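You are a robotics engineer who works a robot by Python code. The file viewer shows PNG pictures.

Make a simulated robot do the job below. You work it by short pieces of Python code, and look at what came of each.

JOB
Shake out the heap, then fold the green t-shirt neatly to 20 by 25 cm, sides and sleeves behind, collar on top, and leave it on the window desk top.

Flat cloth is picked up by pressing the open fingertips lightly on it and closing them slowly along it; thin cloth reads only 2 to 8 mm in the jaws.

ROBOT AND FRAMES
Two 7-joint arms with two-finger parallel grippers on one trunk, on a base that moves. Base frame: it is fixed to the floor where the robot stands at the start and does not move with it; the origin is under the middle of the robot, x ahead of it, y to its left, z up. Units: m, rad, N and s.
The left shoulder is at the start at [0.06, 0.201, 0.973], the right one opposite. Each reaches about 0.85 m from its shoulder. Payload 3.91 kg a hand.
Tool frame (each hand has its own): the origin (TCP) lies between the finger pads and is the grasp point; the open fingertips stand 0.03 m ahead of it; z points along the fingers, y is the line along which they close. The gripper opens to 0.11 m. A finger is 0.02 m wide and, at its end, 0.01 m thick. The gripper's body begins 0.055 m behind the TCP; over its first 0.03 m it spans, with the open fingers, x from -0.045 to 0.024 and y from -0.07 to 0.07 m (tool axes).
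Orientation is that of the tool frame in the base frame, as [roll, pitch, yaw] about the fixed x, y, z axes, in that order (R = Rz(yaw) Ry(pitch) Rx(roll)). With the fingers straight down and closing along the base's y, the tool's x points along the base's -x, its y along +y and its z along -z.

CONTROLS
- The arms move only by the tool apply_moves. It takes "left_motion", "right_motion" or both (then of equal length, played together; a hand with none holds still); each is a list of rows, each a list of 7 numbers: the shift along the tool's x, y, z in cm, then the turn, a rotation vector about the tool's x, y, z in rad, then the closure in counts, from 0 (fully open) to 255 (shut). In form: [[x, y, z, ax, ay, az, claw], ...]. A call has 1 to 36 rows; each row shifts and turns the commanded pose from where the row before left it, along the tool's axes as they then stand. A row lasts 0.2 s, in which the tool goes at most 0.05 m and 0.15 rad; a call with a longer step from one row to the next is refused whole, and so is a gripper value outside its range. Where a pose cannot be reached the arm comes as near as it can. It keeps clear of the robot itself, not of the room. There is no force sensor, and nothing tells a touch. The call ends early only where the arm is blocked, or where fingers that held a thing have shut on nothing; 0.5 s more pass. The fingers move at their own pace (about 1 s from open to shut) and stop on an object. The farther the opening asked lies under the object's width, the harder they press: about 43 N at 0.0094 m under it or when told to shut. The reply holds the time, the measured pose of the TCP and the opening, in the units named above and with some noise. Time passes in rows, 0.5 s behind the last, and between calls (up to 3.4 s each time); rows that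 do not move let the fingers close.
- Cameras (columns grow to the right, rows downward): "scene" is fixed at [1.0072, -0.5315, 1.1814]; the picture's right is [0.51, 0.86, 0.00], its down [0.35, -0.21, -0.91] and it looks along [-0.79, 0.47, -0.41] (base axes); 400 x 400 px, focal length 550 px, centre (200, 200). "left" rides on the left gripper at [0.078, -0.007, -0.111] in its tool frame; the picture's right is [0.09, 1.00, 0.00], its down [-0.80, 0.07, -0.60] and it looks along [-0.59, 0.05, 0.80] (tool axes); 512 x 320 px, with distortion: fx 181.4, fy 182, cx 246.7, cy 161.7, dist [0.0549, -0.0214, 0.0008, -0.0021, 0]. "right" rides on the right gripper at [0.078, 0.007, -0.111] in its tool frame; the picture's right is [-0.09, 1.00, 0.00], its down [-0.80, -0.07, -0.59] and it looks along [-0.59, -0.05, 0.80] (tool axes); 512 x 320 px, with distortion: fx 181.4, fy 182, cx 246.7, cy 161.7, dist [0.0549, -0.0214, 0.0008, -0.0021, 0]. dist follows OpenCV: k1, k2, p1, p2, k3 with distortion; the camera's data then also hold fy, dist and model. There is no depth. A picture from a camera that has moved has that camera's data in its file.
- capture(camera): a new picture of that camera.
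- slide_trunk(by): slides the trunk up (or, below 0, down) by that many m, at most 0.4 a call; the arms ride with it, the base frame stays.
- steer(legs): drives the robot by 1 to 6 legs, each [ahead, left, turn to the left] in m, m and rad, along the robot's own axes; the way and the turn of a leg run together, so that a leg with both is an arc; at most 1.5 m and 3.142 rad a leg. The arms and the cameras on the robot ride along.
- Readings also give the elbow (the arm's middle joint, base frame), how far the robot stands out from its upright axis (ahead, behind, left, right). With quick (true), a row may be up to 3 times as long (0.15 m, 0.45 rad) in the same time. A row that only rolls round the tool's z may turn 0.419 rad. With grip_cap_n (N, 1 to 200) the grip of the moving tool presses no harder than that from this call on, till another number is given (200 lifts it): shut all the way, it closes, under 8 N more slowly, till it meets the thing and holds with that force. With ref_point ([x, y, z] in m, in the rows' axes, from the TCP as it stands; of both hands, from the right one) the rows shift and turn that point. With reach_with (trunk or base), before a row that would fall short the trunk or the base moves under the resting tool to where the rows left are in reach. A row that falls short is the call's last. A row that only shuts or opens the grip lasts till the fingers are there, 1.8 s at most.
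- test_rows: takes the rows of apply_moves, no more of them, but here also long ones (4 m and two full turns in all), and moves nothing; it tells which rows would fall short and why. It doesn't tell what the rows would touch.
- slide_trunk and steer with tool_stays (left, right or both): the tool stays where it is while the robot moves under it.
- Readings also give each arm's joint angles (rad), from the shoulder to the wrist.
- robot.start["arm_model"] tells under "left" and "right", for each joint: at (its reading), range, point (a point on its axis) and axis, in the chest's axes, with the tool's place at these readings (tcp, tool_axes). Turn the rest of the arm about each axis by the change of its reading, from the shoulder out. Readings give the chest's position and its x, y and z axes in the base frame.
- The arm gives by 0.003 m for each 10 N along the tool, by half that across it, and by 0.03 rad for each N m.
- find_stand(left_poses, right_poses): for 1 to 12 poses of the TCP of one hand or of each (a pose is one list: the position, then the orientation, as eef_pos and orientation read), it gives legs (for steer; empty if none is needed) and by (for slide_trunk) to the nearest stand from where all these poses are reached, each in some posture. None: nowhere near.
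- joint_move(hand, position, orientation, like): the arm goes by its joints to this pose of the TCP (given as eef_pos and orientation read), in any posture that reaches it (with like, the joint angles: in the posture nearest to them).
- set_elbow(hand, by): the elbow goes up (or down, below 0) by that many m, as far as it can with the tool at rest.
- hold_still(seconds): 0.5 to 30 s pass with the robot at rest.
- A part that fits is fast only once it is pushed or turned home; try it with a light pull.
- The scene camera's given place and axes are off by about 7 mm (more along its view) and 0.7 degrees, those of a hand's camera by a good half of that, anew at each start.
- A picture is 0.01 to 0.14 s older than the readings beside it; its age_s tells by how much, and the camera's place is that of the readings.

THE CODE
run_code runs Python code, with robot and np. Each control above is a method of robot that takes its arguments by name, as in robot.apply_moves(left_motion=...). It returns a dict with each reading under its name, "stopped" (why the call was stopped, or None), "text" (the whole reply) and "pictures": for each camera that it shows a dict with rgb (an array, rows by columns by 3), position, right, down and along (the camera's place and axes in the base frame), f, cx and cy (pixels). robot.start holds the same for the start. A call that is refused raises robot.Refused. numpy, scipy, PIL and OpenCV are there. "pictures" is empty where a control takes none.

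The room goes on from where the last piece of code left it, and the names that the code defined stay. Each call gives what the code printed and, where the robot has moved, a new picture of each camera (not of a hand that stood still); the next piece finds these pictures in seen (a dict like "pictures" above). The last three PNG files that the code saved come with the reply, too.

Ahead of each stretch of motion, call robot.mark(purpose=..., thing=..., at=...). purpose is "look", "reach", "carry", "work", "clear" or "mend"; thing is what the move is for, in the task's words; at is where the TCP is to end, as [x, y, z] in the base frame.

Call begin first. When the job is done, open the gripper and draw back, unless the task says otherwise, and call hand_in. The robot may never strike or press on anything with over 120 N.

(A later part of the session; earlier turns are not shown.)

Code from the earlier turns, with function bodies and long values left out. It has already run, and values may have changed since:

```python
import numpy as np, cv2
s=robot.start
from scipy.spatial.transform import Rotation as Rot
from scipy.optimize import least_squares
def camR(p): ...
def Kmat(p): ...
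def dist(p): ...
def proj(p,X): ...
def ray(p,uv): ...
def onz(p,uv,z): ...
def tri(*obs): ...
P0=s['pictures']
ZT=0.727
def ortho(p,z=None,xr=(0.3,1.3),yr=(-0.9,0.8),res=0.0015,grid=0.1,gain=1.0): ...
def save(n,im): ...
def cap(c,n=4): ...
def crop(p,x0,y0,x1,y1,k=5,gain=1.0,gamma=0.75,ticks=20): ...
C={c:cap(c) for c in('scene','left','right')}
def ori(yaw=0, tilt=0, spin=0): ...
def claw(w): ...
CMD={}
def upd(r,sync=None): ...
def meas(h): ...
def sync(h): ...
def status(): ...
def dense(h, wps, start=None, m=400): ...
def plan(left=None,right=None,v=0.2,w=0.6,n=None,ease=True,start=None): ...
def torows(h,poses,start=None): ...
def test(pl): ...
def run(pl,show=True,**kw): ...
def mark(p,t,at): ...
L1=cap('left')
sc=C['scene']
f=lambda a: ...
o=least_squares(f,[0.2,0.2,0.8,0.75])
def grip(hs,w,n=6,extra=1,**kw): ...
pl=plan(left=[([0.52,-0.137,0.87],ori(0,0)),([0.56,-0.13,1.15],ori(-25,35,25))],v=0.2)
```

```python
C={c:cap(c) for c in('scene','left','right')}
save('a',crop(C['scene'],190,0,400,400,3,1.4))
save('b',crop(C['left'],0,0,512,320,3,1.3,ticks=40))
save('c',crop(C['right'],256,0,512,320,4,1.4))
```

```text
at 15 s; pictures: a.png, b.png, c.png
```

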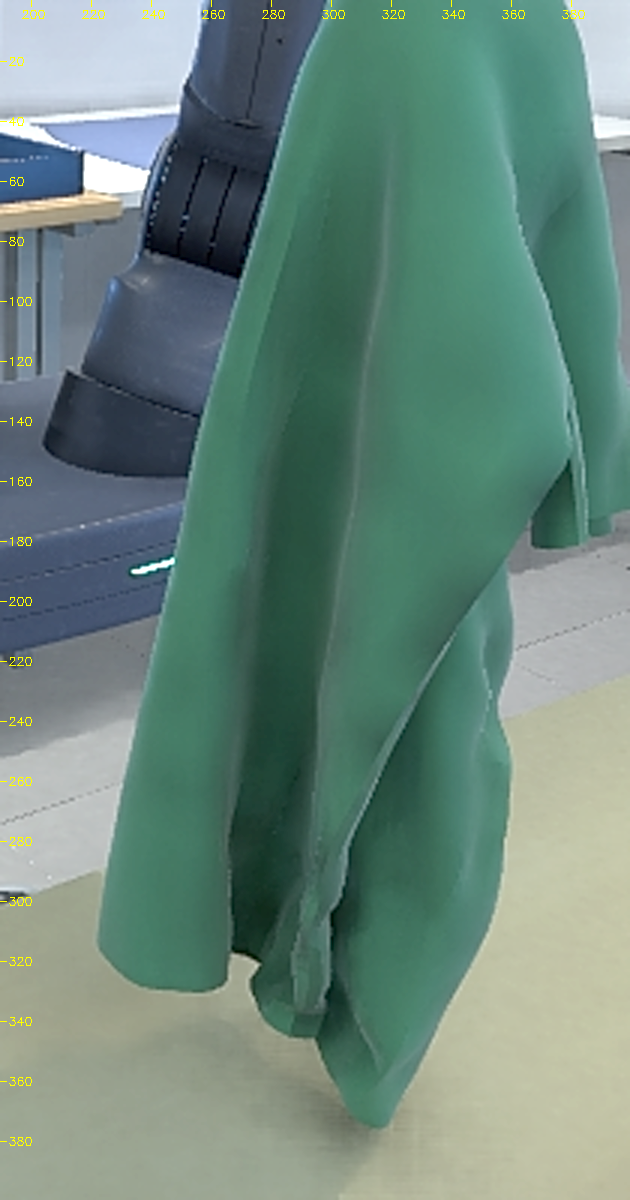

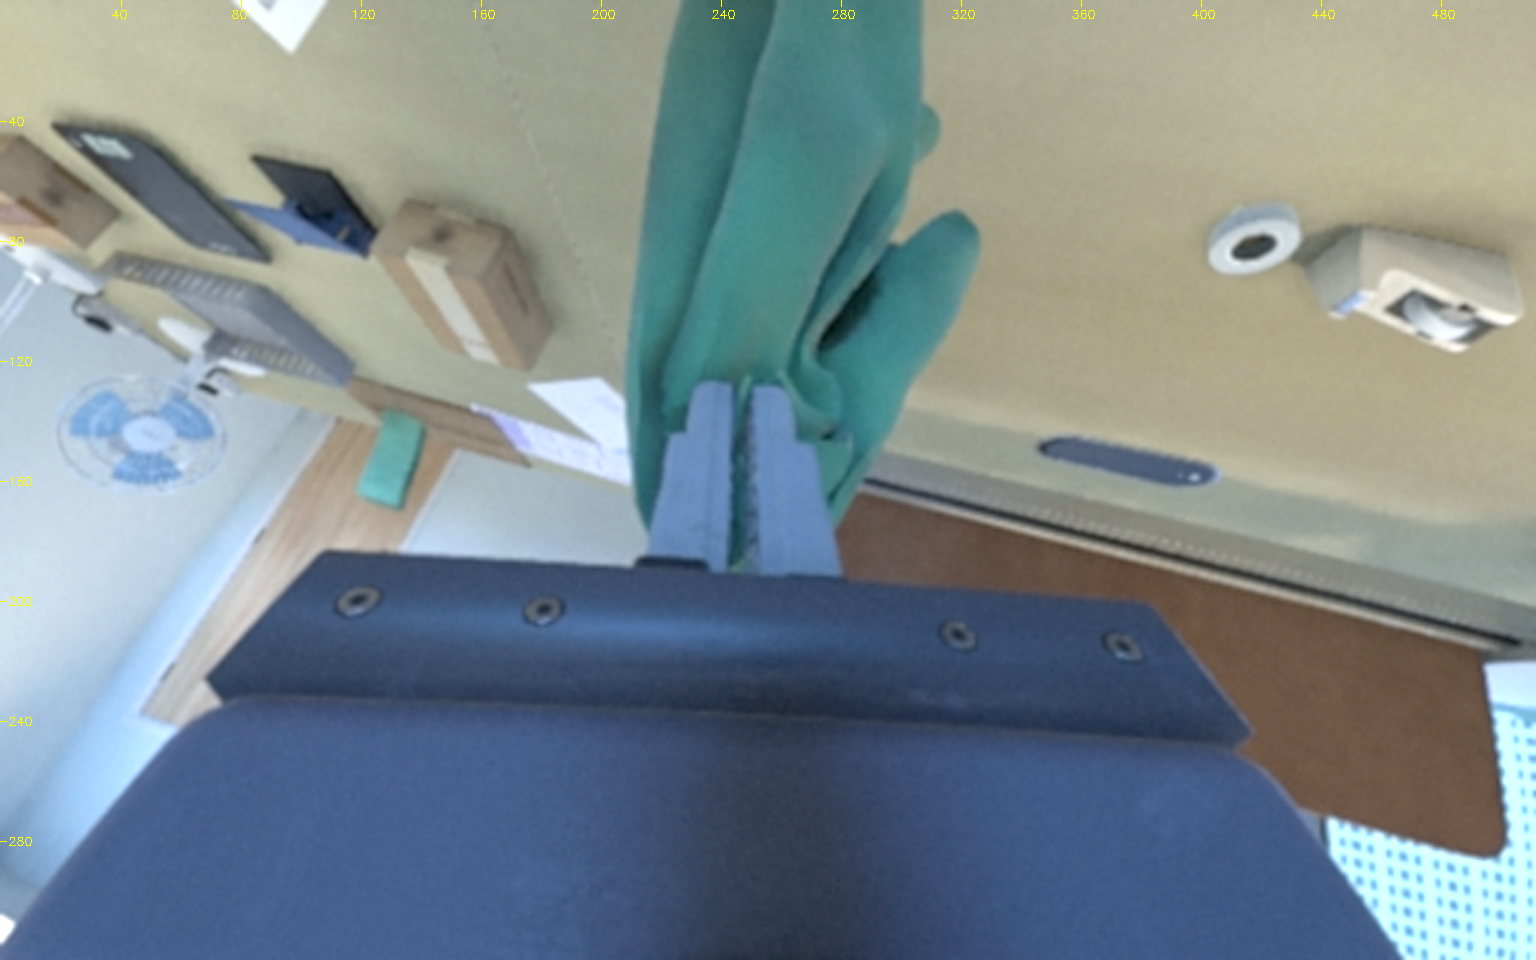

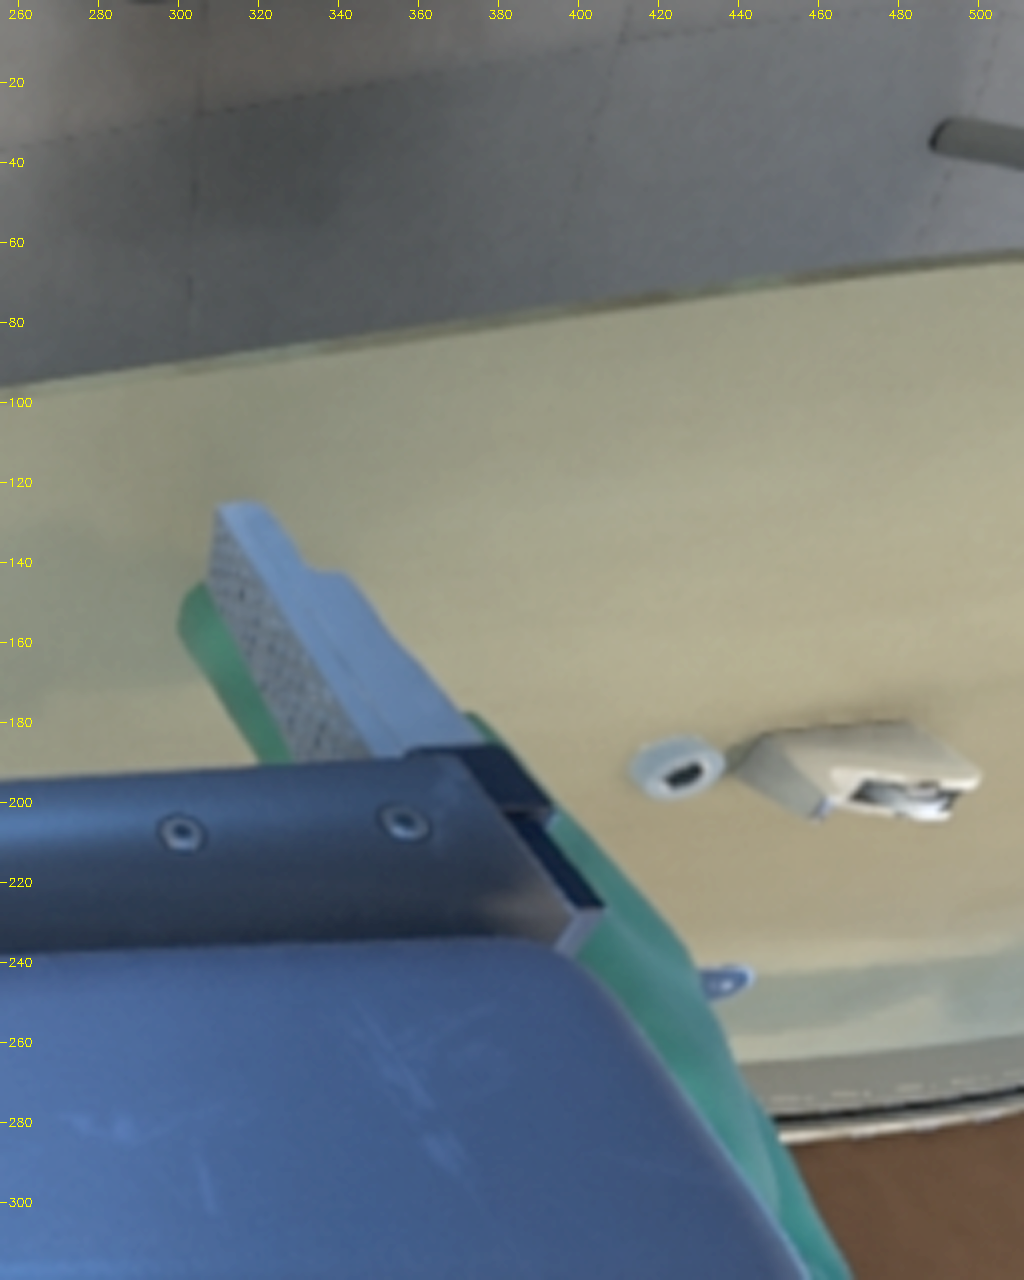

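```python
mark('work','green t-shirt, lift it clear of the desk',[0.56,-0.13,1.25])
r=robot.slide_trunk(by=0.10); upd(r); sync('left'); sync('right'); status()
r=robot.steer(legs=[[0.12,-0.15,0.0]],tool_stays='left'); upd(r); sync('left'); sync('right'); print(r['text'])
```

```text
left [ 0.5594 -0.1297  1.2503] cmd-meas [0. 0. 0.] dR 0.0 open 0.0043 q [-0.829, 0.77, -0.122, 0.846, -0.356, 1.178, 0.737]
right [ 0.3819 -0.3443  1.1471] cmd-meas [0. 0. 0.] dR 0.0 open 0.11 q [0.354, 0.035, 0.248, 1.62, -0.358, 1.459, -0.073]
t 16.6 stopped None base [-0.0022, -0.0018, -0.002] chest [0.0019, -0.0012, 1.0724]
clock: 21.2
left_eef_pos: [0.5583, -0.1282, 1.2517]
left_orientation: [-2.855, 0.545, -3.058]
left_opening: 0.0043
left_joint angles: [-0.857, 0.164, -0.15, 1.573, -0.426, 1.051, 0.764]
left_elbow: [0.216, 0.127, 1.4]
right_eef_pos: [0.5009, -0.4933, 1.1484]
right_orientation: [3.14, -0.003, -3.14]
right_opening: 0.11
right_joint angles: [0.353, 0.035, 0.248, 1.616, -0.358, 1.463, -0.073]
right_elbow: [0.191, -0.471, 1.389]
trunk travel left (down, up): [-0.517, 0.073]
robot x, y, heading: [0.1168, -0.1502, 0.0]
stands out: [0.46, 0.29, 0.35, 0.41]
chest position: [0.1206, -0.1503, 1.0725]
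chest axes: [[1.0, 0.0, -0.0011], [0.0, 1.0, 0.0005], [0.0011, -0.0005, 1.0]]
at 21 s; pictures: scene, right, left
```

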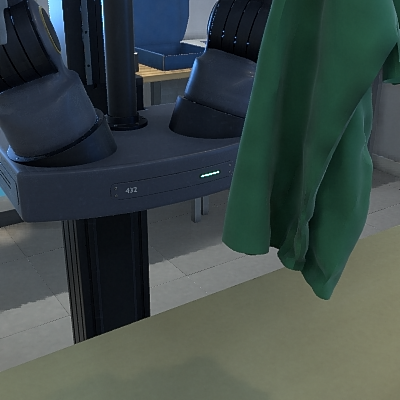

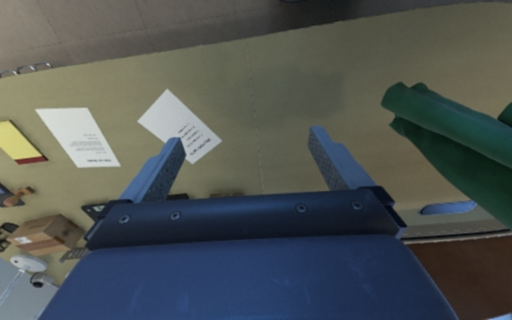

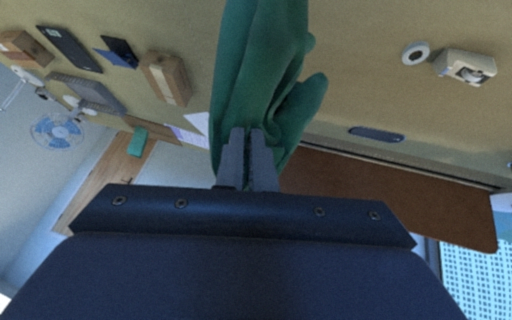

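```python
C={c:cap(c) for c in('scene','right')}
print(tri((C['scene'],(327,300)),(C['right'],(389,125))))
print(tri((C['scene'],(240,254)),(C['right'],(385,97))))
# shake: vertical strokes
p,R,c=CMD['left']
zs=[0.05,0.09,0.0,0.09,0.0,0.09,0.0,0.0]
pl={'left':[(p+[0,0,z-0.0],R,c) for z in zs]}
mark('work','shake out the green t-shirt',p)
run(pl,quick=True)
mark('reach','green t-shirt, second hold for shaking out',[0.42,-0.45,1.02])
pl=plan(left=[([0.52,-0.20,1.22],ori(-25,35,25))],right=[([0.40,-0.46,1.06],ori(55,60,0),0.08)],v=0.15)
test(pl)
```

```text
(array([ 0.6492, -0.1576,  0.8413]), [array([ 1.8, -1.8]), array([-1.3, -0.4])])
(array([ 0.5664, -0.2155,  0.8745]), [array([ 1.9, -1.7]), array([-1.7, -0.3])])
left [ 0.5578 -0.1284  1.2511] cmd-meas [0.0005 0.0002 0.0006] dR 0.001 open 0.0043 q [-0.827, 0.164, -0.115, 1.576, -0.436, 1.052, 0.773]
right [ 0.501  -0.4932  1.1483] cmd-meas [-0.0001 -0.0001  0.0001] dR 0.0 open 0.11 q [0.353, 0.035, 0.248, 1.616, -0.358, 1.463, -0.073]
t 25.5 stopped None base [0.1167, -0.1501, 0.0] chest [0.1206, -0.1503, 1.0725]
every row is in reach
at 26 s; pictures: scene
```

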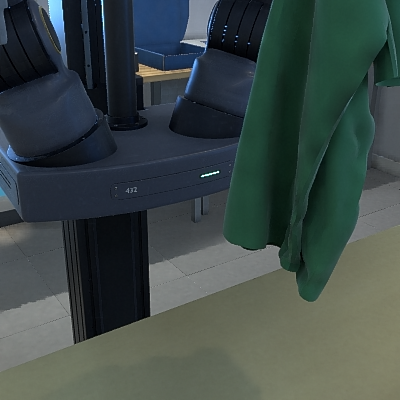

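```python
pl=plan(left=[([0.52,-0.20,1.22],ori(-25,35,25))],right=[([0.41,-0.45,1.09],ori(55,64,0),0.11)],v=0.15)
test(pl); run(pl)
C={c:cap(c) for c in('scene','left','right')}
save('a',crop(C['scene'],100,0,400,400,3,1.4))
save('b',crop(C['left'],150,0,400,200,4,1.3,ticks=20))
save('c',crop(C['right'],150,0,350,200,6,1.6))
```

```text
every row is in reach
left [ 0.5194 -0.2017  1.2191] cmd-meas [0.0006 0.0017 0.0009] dR 0.004 open 0.0043 q [-0.96, 0.25, -0.063, 1.653, -0.536, 0.997, 1.047]
right [ 0.41   -0.45    1.0897] cmd-meas [0.     0.     0.0003] dR 0.005 open 0.11 q [0.213, -0.164, -0.717, 2.19, 0.754, 1.328, -2.279]
t 30.6 stopped None base [0.1167, -0.1501, 0.0] chest [0.1203, -0.1506, 1.0725]
at 31 s; pictures: scene, right, left, a.png, b.png, c.png
```

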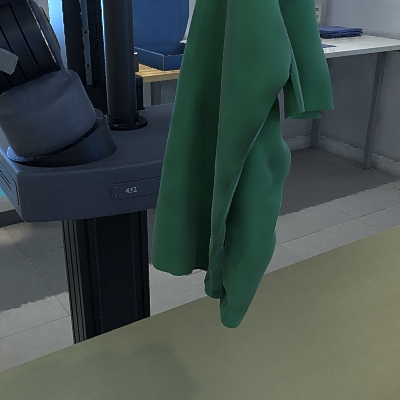

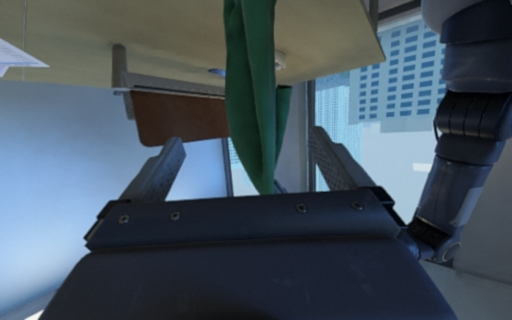

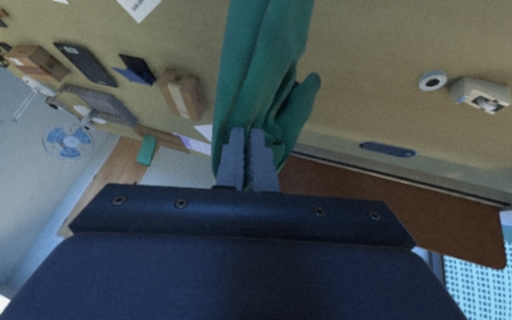

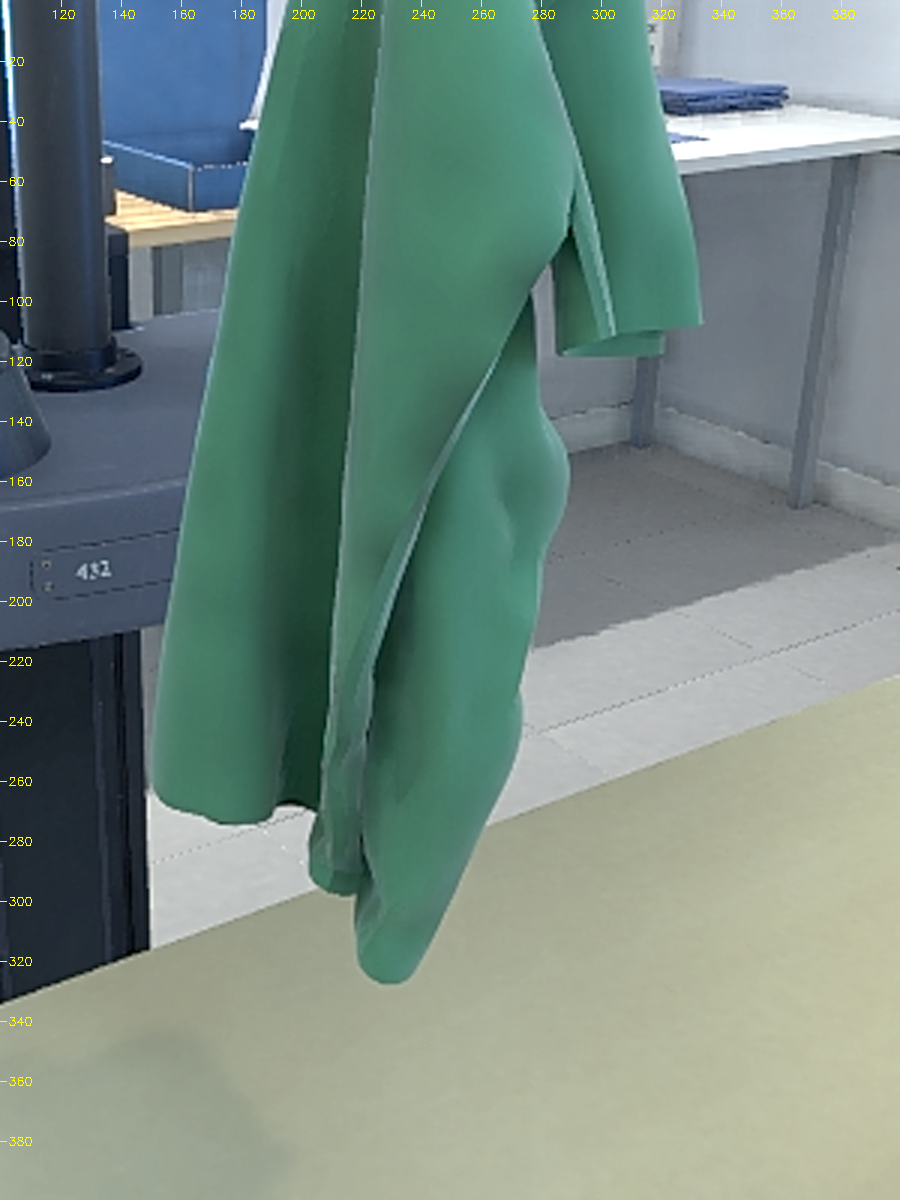

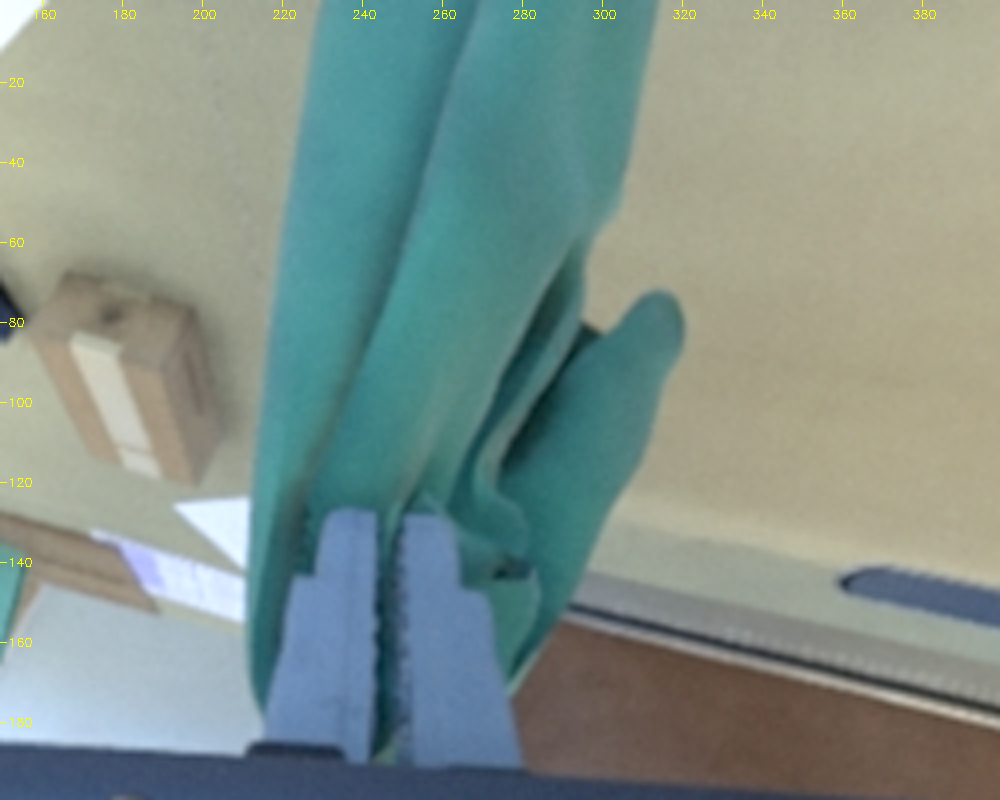

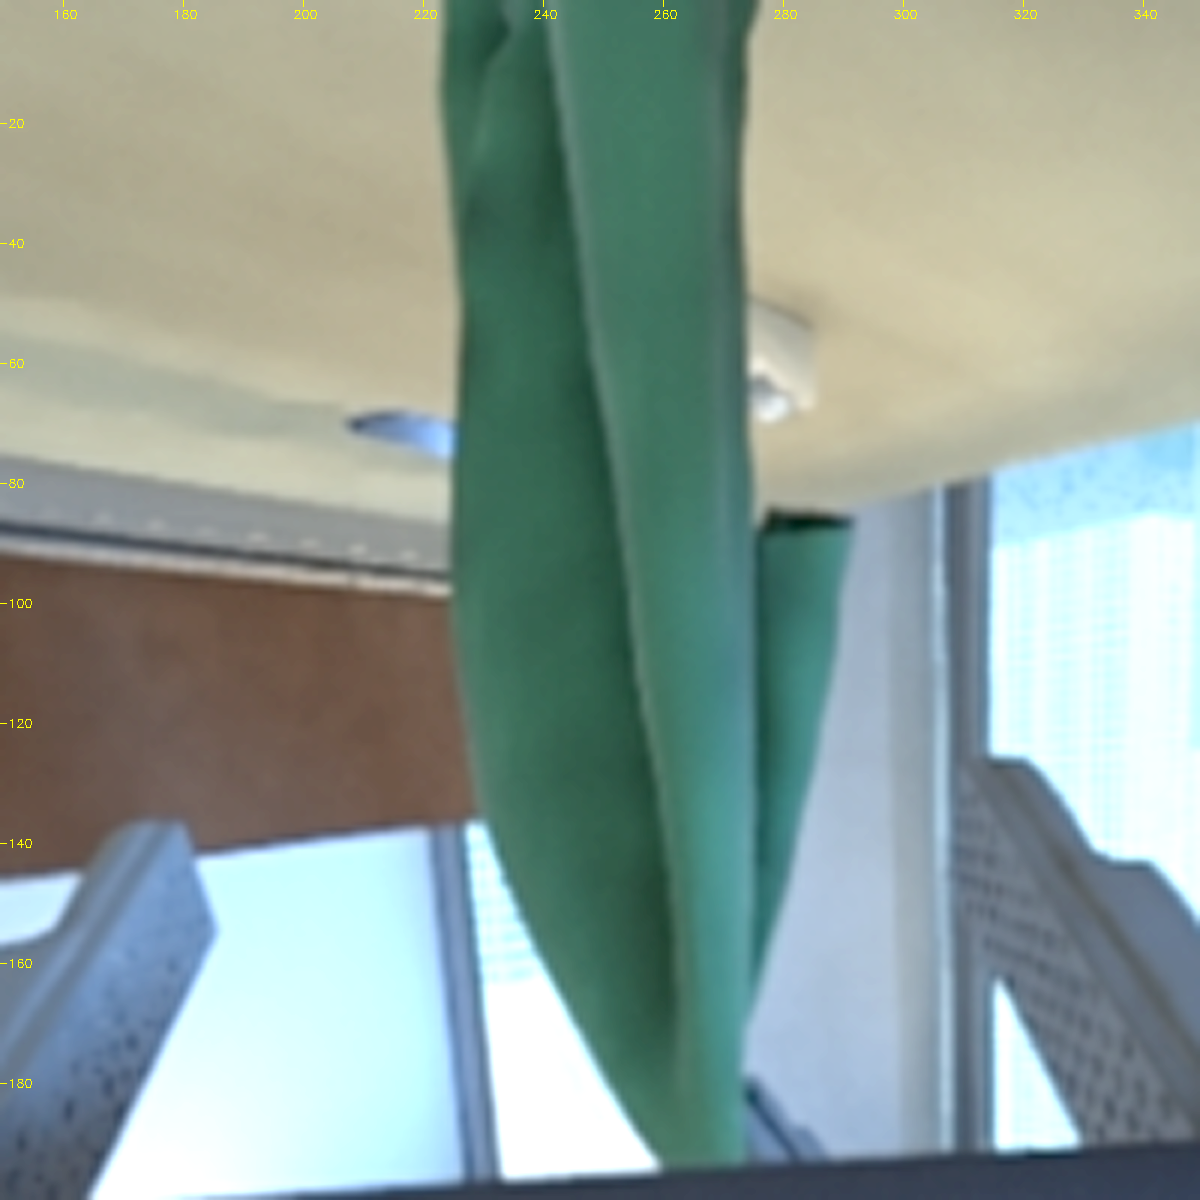

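```python
mark('work','green t-shirt, turn its other shoulder toward the right hand',[0.52,-0.2,1.21])
pl=plan(left=[([0.52,-0.20,1.21],ori(-30,20,-65))],w=0.6)
test(pl); run(pl)
C2={c:cap(c) for c in('scene','left','right')}
save('a',crop(C2['scene'],100,0,400,400,3,1.4))
save('b',crop(C2['left'],150,0,400,200,4,1.3,ticks=20))
save('c',crop(C2['right'],150,0,350,200,6,1.6))
```

```text
every row is in reach
left [ 0.5195 -0.2013  1.2095] cmd-meas [0.0005 0.0013 0.0005] dR 0.004 open 0.0043 q [-0.742, 0.368, 0.148, 1.466, -0.41, 1.269, -0.719]
right [ 0.4099 -0.4501  1.09  ] cmd-meas [0.0001 0.0001 0.    ] dR 0.003 open 0.11 q [0.213, -0.169, -0.716, 2.19, 0.75, 1.323, -2.272]
t 34.2 stopped None base [0.1167, -0.1501, 0.0] chest [0.1203, -0.1505, 1.0723]
at 34 s; pictures: scene, left, a.png, b.png, c.png
```

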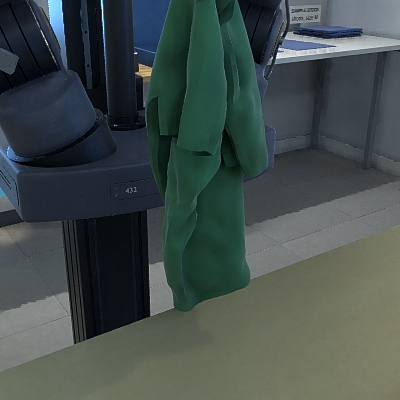

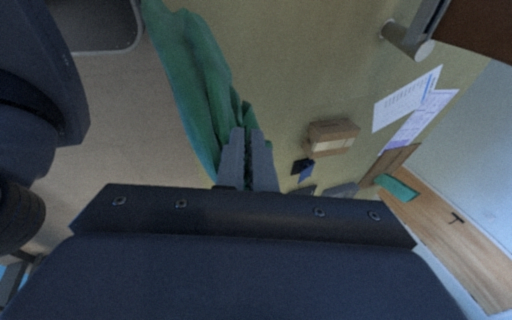

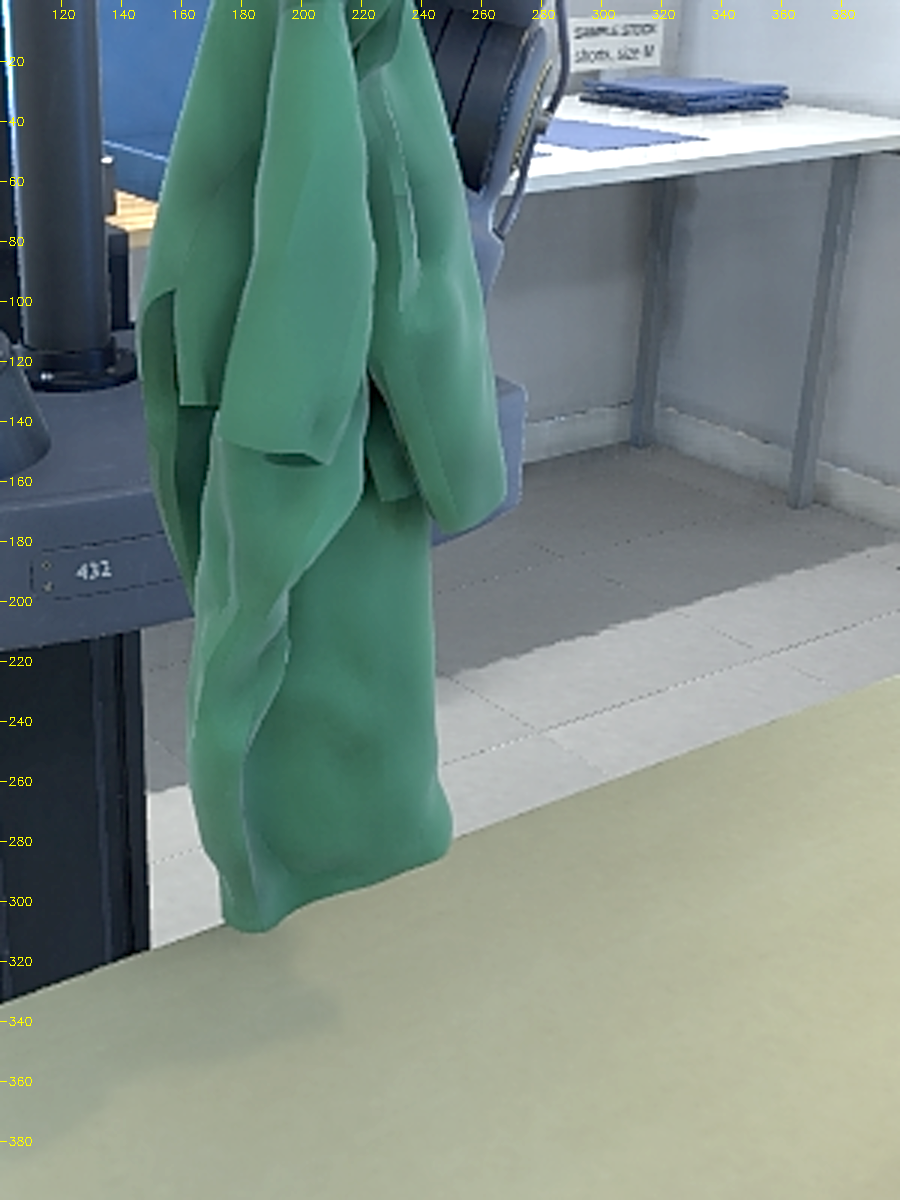

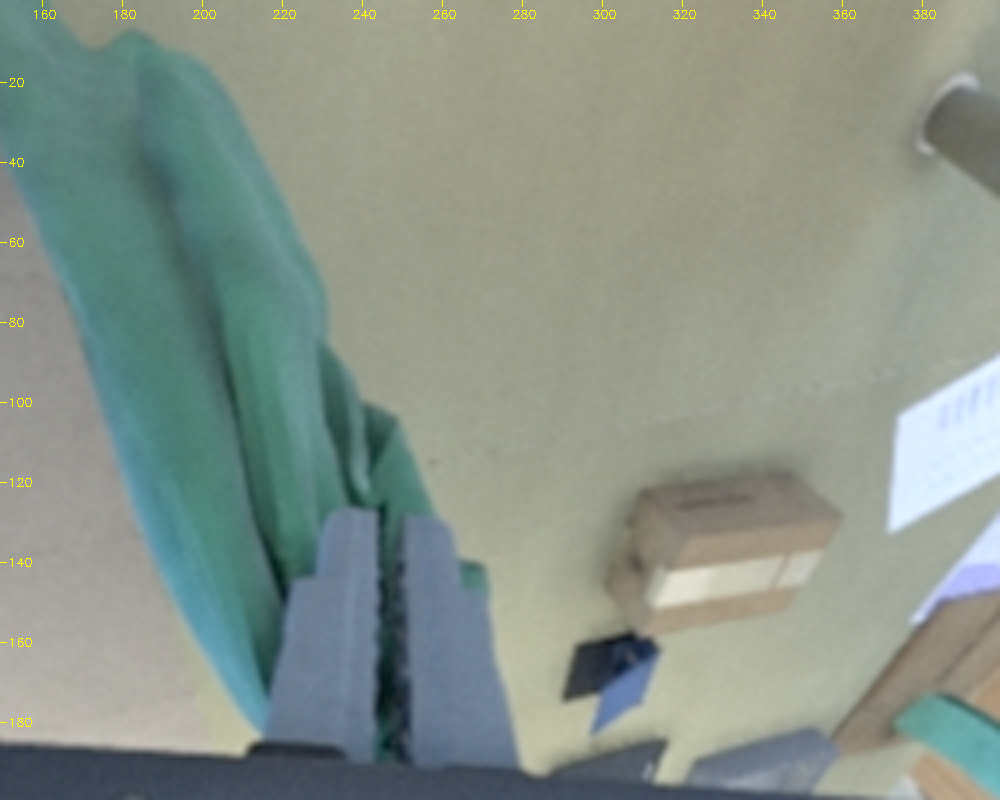

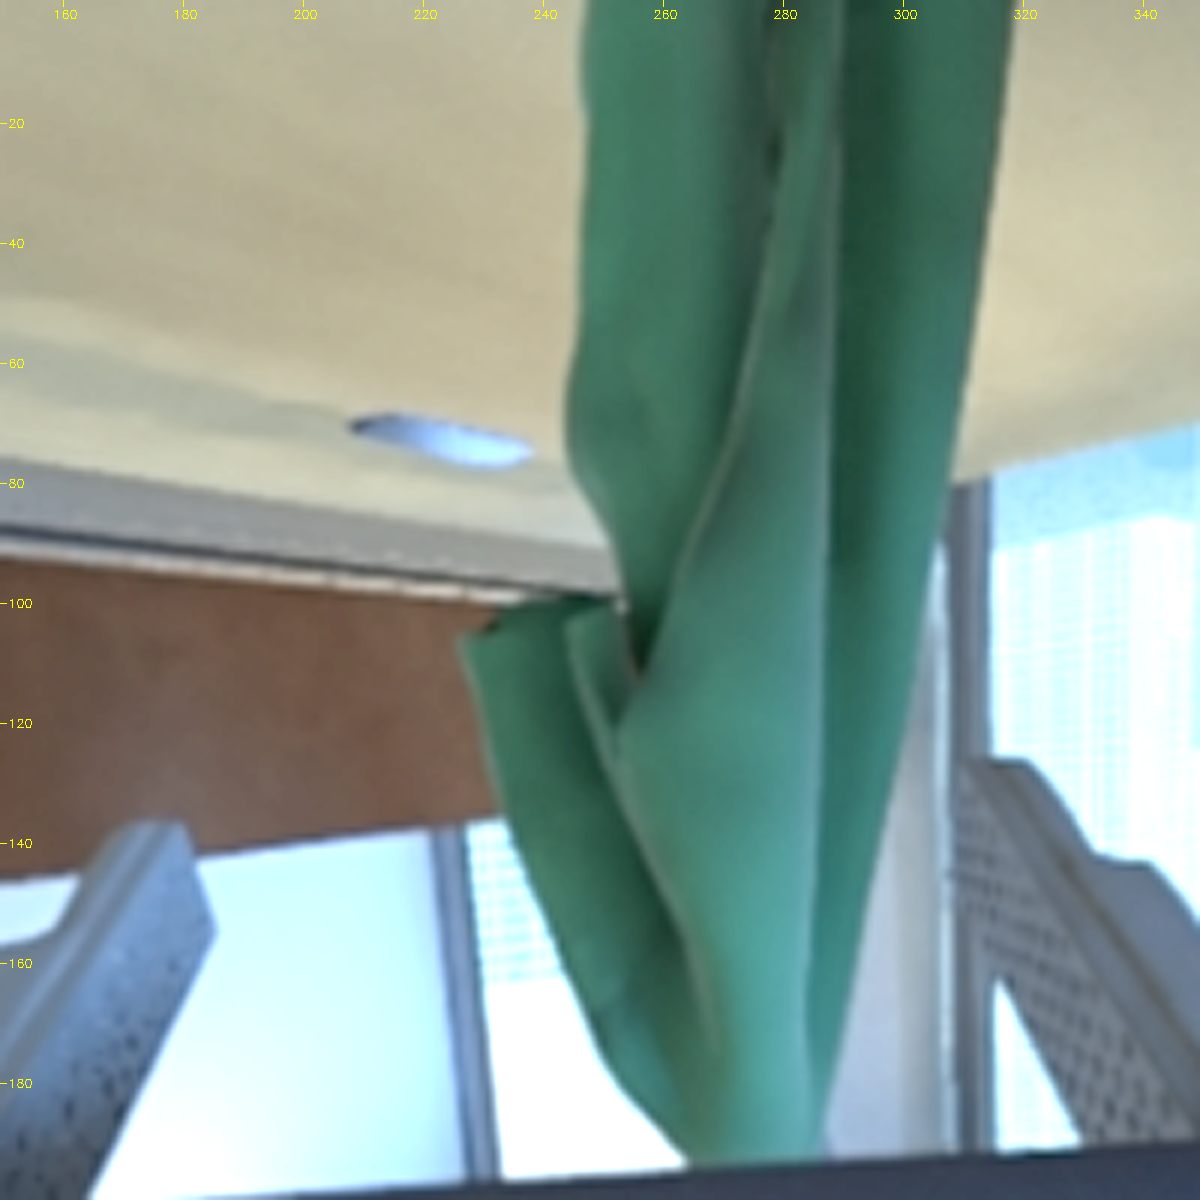

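```python
print(tri((C2['scene'],(210,153)),(C2['right'],(226,106))))
print(tri((C2['scene'],(173,145)),(C2['right'],(244,102))))
print(tri((C2['scene'],(160,134)),(C2['right'],(252,100))))
print(tri((C2['scene'],(158,97)),(C2['right'],(252,127))))
p,R=meas('left'); print('tip',p+R.apply([0,0,0.03]))
print(tri((C['scene'],(333,107)),(C['right'],(291,86))))
save('a',crop(C2['scene'],135,0,285,190,6,1.6,gamma=0.9))
```

```text
(array([ 0.5929, -0.274 ,  1.0168]), [array([ 1.1, -6.1]), array([-1.3, -2.7])])
(array([ 0.5395, -0.2843,  1.0144]), [array([ 1.4, -8.8]), array([-2.1, -4.8])])
(array([ 0.5174, -0.2882,  1.0174]), [array([ 0.8, -5.6]), array([-1.3, -3.3])])
(array([ 0.5198, -0.2911,  1.0597]), [array([ 0.1, -8.9]), array([-1.5, -4.8])])
tip [ 0.5283 -0.2064  1.1813]
(array([ 0.5341, -0.0696,  0.9926]), [array([-3.6, 17.8]), array([1.8, 8.4])])
at 34 s; pictures: a.png
```

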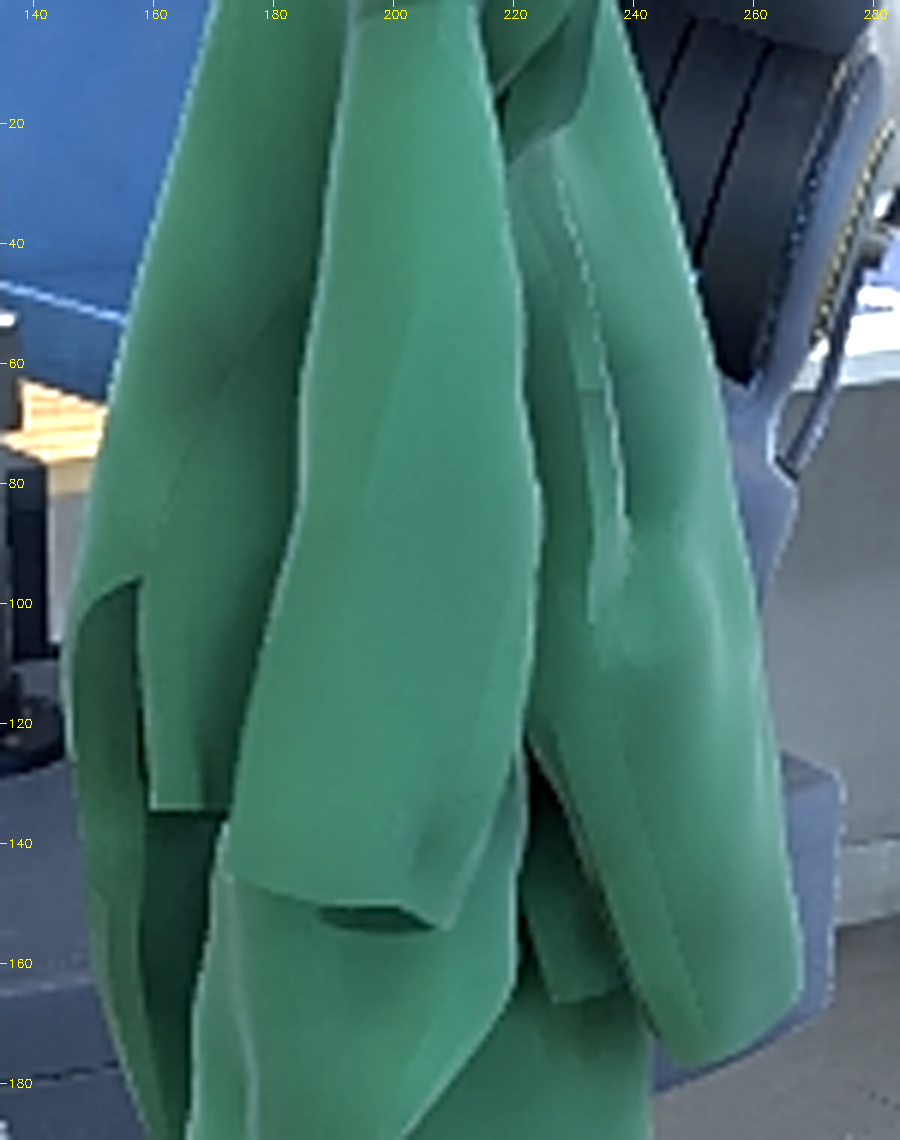

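```python
LOG=[P0,C,C2]
mark('work','green t-shirt, turn its shoulder toward the right hand',[0.53,-0.2,1.20])
pl=plan(left=[([0.53,-0.19,1.20],ori(-30,10,-150))],w=0.55)
test(pl); run(pl)
C3={c:cap(c) for c in('scene','left','right')}; LOG.append(C3)
save('a',crop(C3['scene'],100,0,320,330,4,1.5,gamma=0.85))
save('b',crop(C3['left'],150,0,400,200,4,1.3,ticks=20))
save('c',crop(C3['right'],170,0,370,200,6,1.8,gamma=0.85))
```

```text
every row is in reach
left [ 0.5294 -0.1914  1.1995] cmd-meas [0.0006 0.0014 0.0005] dR 0.003 open 0.0039 q [-0.529, 0.482, 0.4, 1.34, -0.461, 1.475, -2.201]
right [ 0.4101 -0.4502  1.0899] cmd-meas [-0.0001  0.0002  0.0001] dR 0.003 open 0.11 q [0.213, -0.169, -0.716, 2.19, 0.75, 1.323, -2.272]
t 38.0 stopped None base [0.1167, -0.1501, 0.0] chest [0.1204, -0.1506, 1.0723]
at 38 s; pictures: scene, left, a.png, b.png, c.png
```

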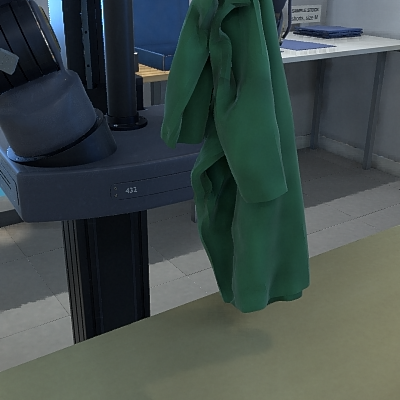

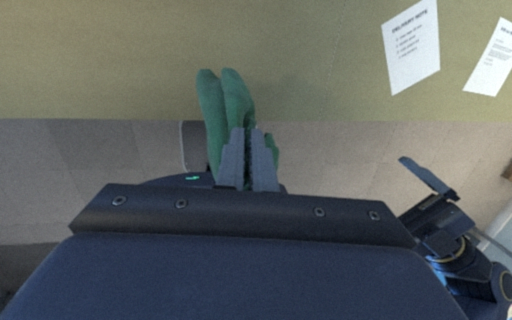

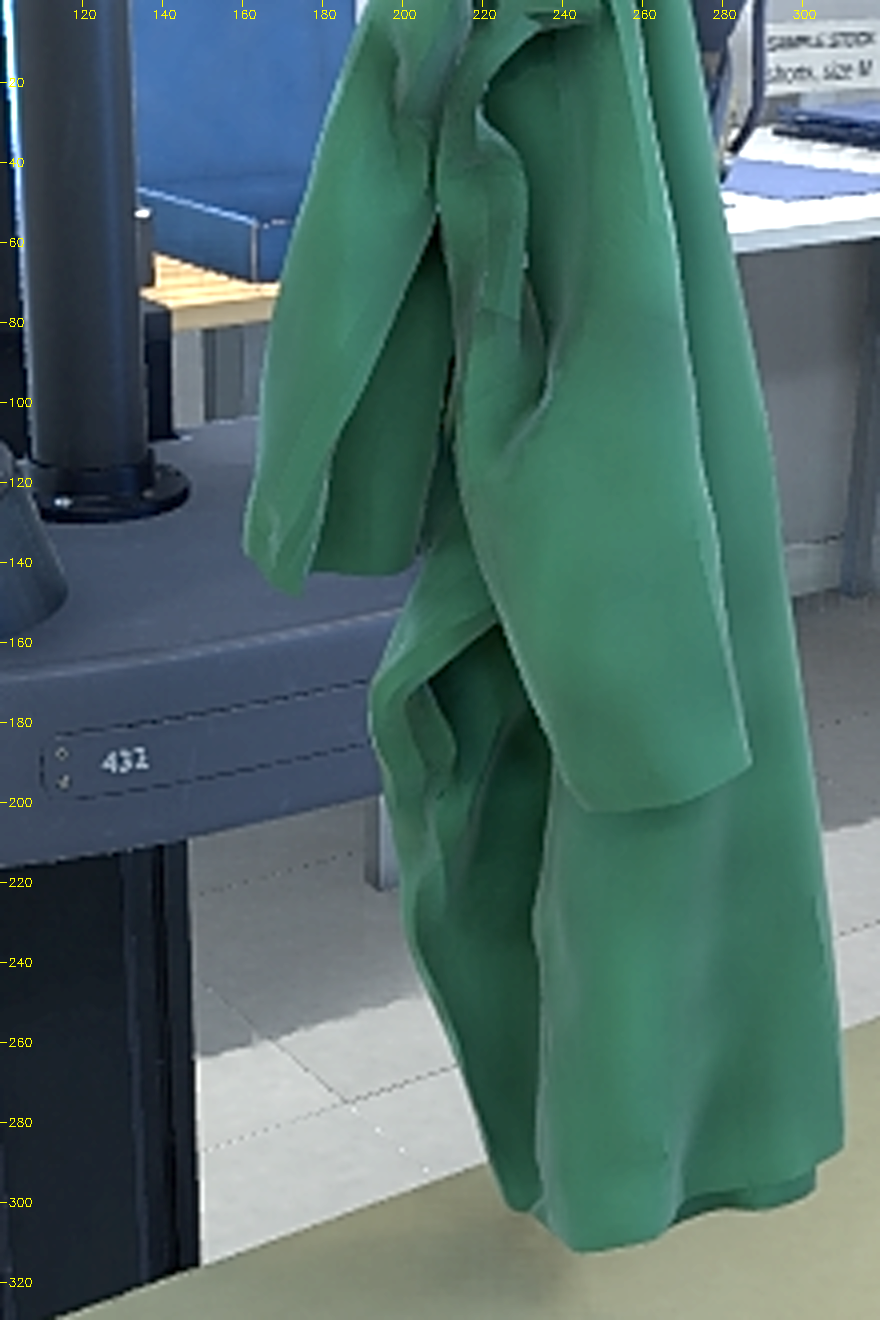

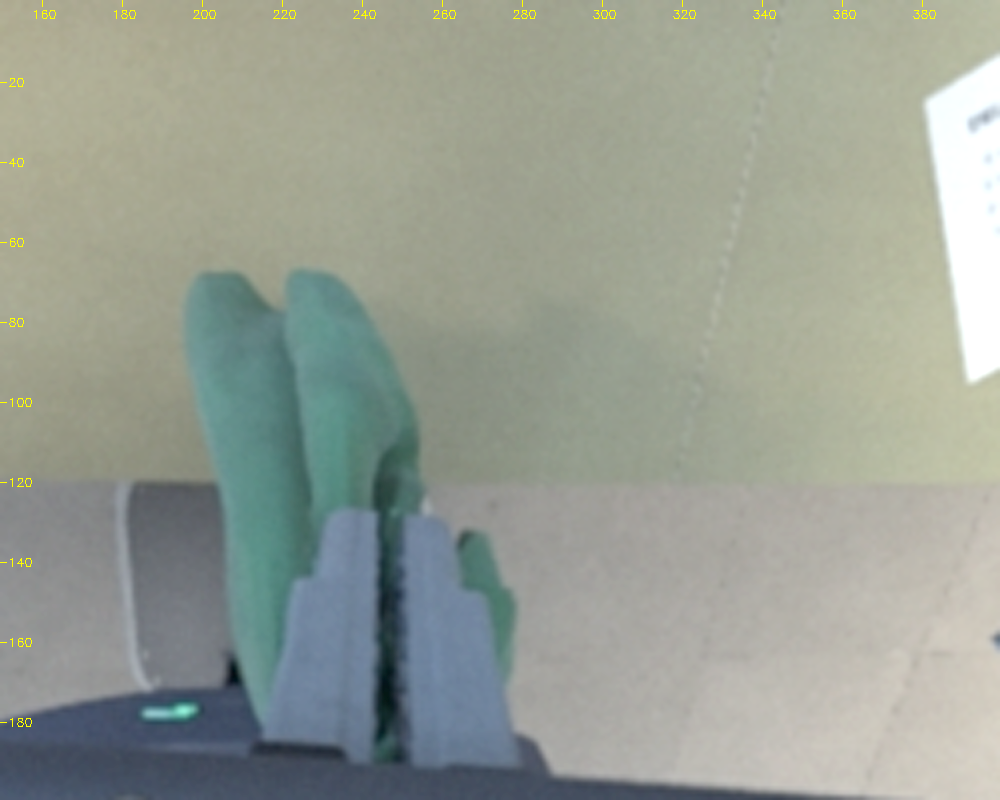

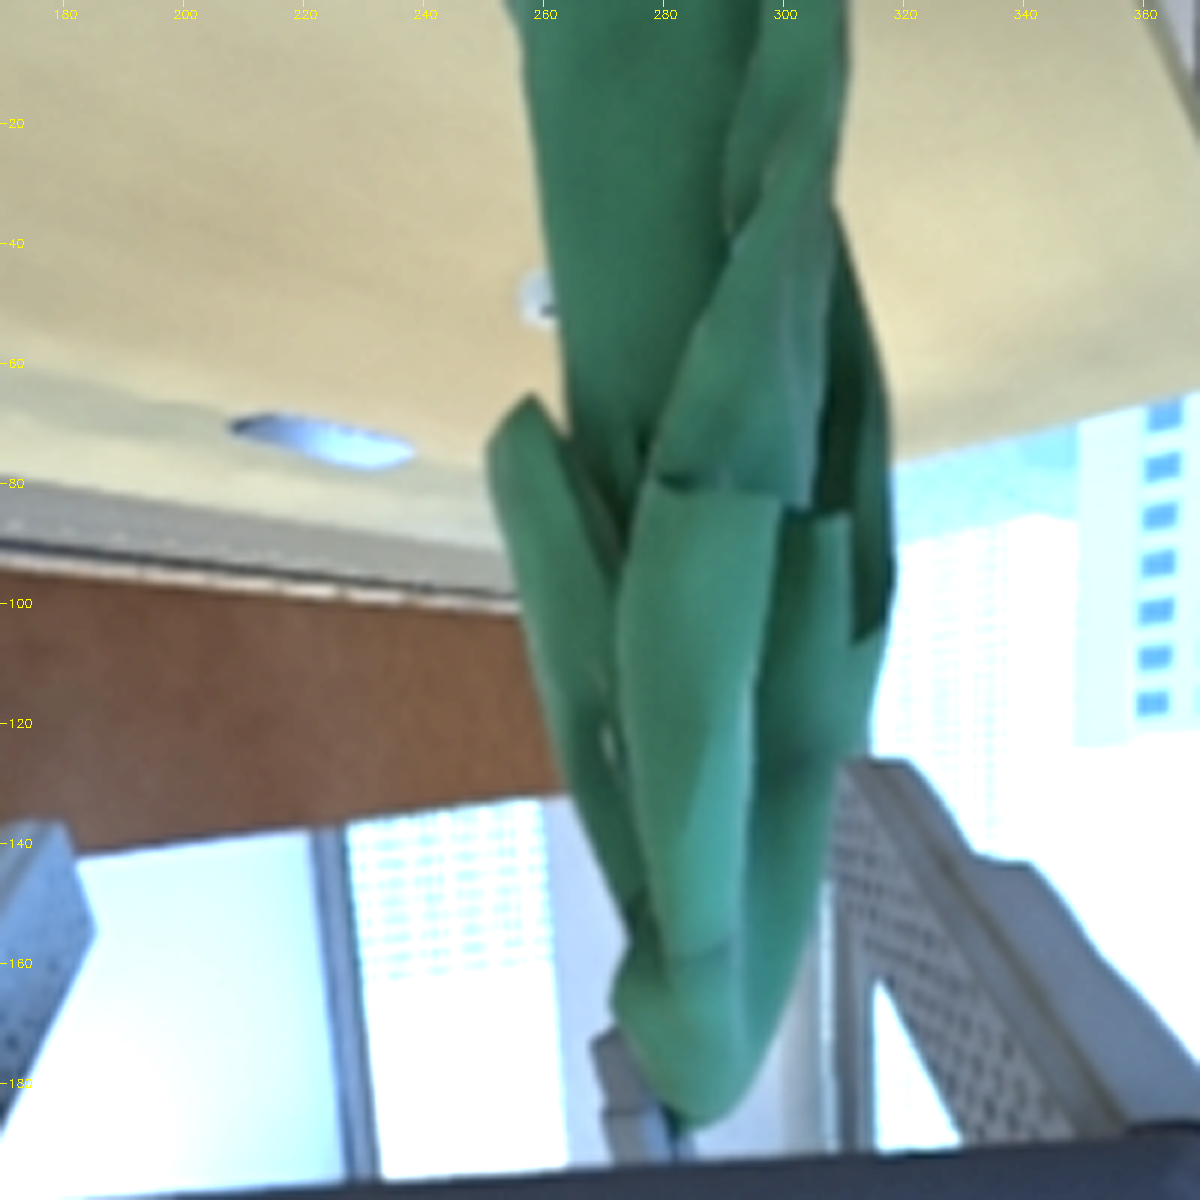

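```python
print(tri((C3['scene'],(174,148)),(C3['right'],(278,79))))
print(tri((C3['left'],(269,133)),(C3['right'],(278,79))))
print(tri((C3['scene'],(161,137)),(C3['right'],(299,82))))
print(tri((C3['scene'],(247,202)),(C3['right'],(258,66))))
print(tri((C3['scene'],(287,190)),(C3['right'],(251,74))))
print(tri((C3['scene'],(287,190)),(C3['left'],(225,68))))
p,R=meas('left'); tipL=p+R.apply([0,0,0.03]); print('tip',tipL, proj(C3['right'],tipL),proj(C3['scene'],tipL))
# scene check
im=crop(P0['scene'],0,40,400,150,3,1.6)
for h in('left','right'):
    p=np.array(s[h+'_eef_pos']);R=Rot.from_euler('xyz',s[h+'_orientation'])
    for sy in(-1,1):
        for yy in(0.055,0.065):
            for xx in(-0.01,0.01):
                u=proj(P0['scene'],p+R.apply([xx,sy*yy,0.03]))[0]
                cv2.circle(im,(int((u[0]+.5)*3),int((u[1]-40+.5)*3)),1,(255,0,0),-1)
save('a',im)
im=crop(C3['right'],230,100,330,200,8,1.8,gamma=0.85); save('b',im)
```

```text
(array([ 0.4838, -0.2543,  0.9863]), [array([ 0.9, -4.9]), array([-1.2, -3.3])])
(array([ 0.4793, -0.2599,  0.9934]), [array([-0.1,  0.1]), array([-0.2,  0. ])])
(array([ 0.4489, -0.2524,  0.994 ]), [array([ 1.1, -8.5]), array([-2. , -6.3])])
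(array([ 0.5567, -0.2022,  0.9368]), [array([ 1.7, -5.8]), array([-1.4, -3.2])])
(array([ 0.5898, -0.1767,  0.9487]), [array([-0.5,  1.8]), array([0.4, 0.9])])
(array([ 0.5826, -0.1729,  0.9476]), [array([-2. , -0.2]), array([-0.9, -1. ])])
tip [ 0.5339 -0.1941  1.17  ] [[273.6621 170.0117]] [[250.5596 -33.6393]]
at 38 s; pictures: a.png, b.png
```

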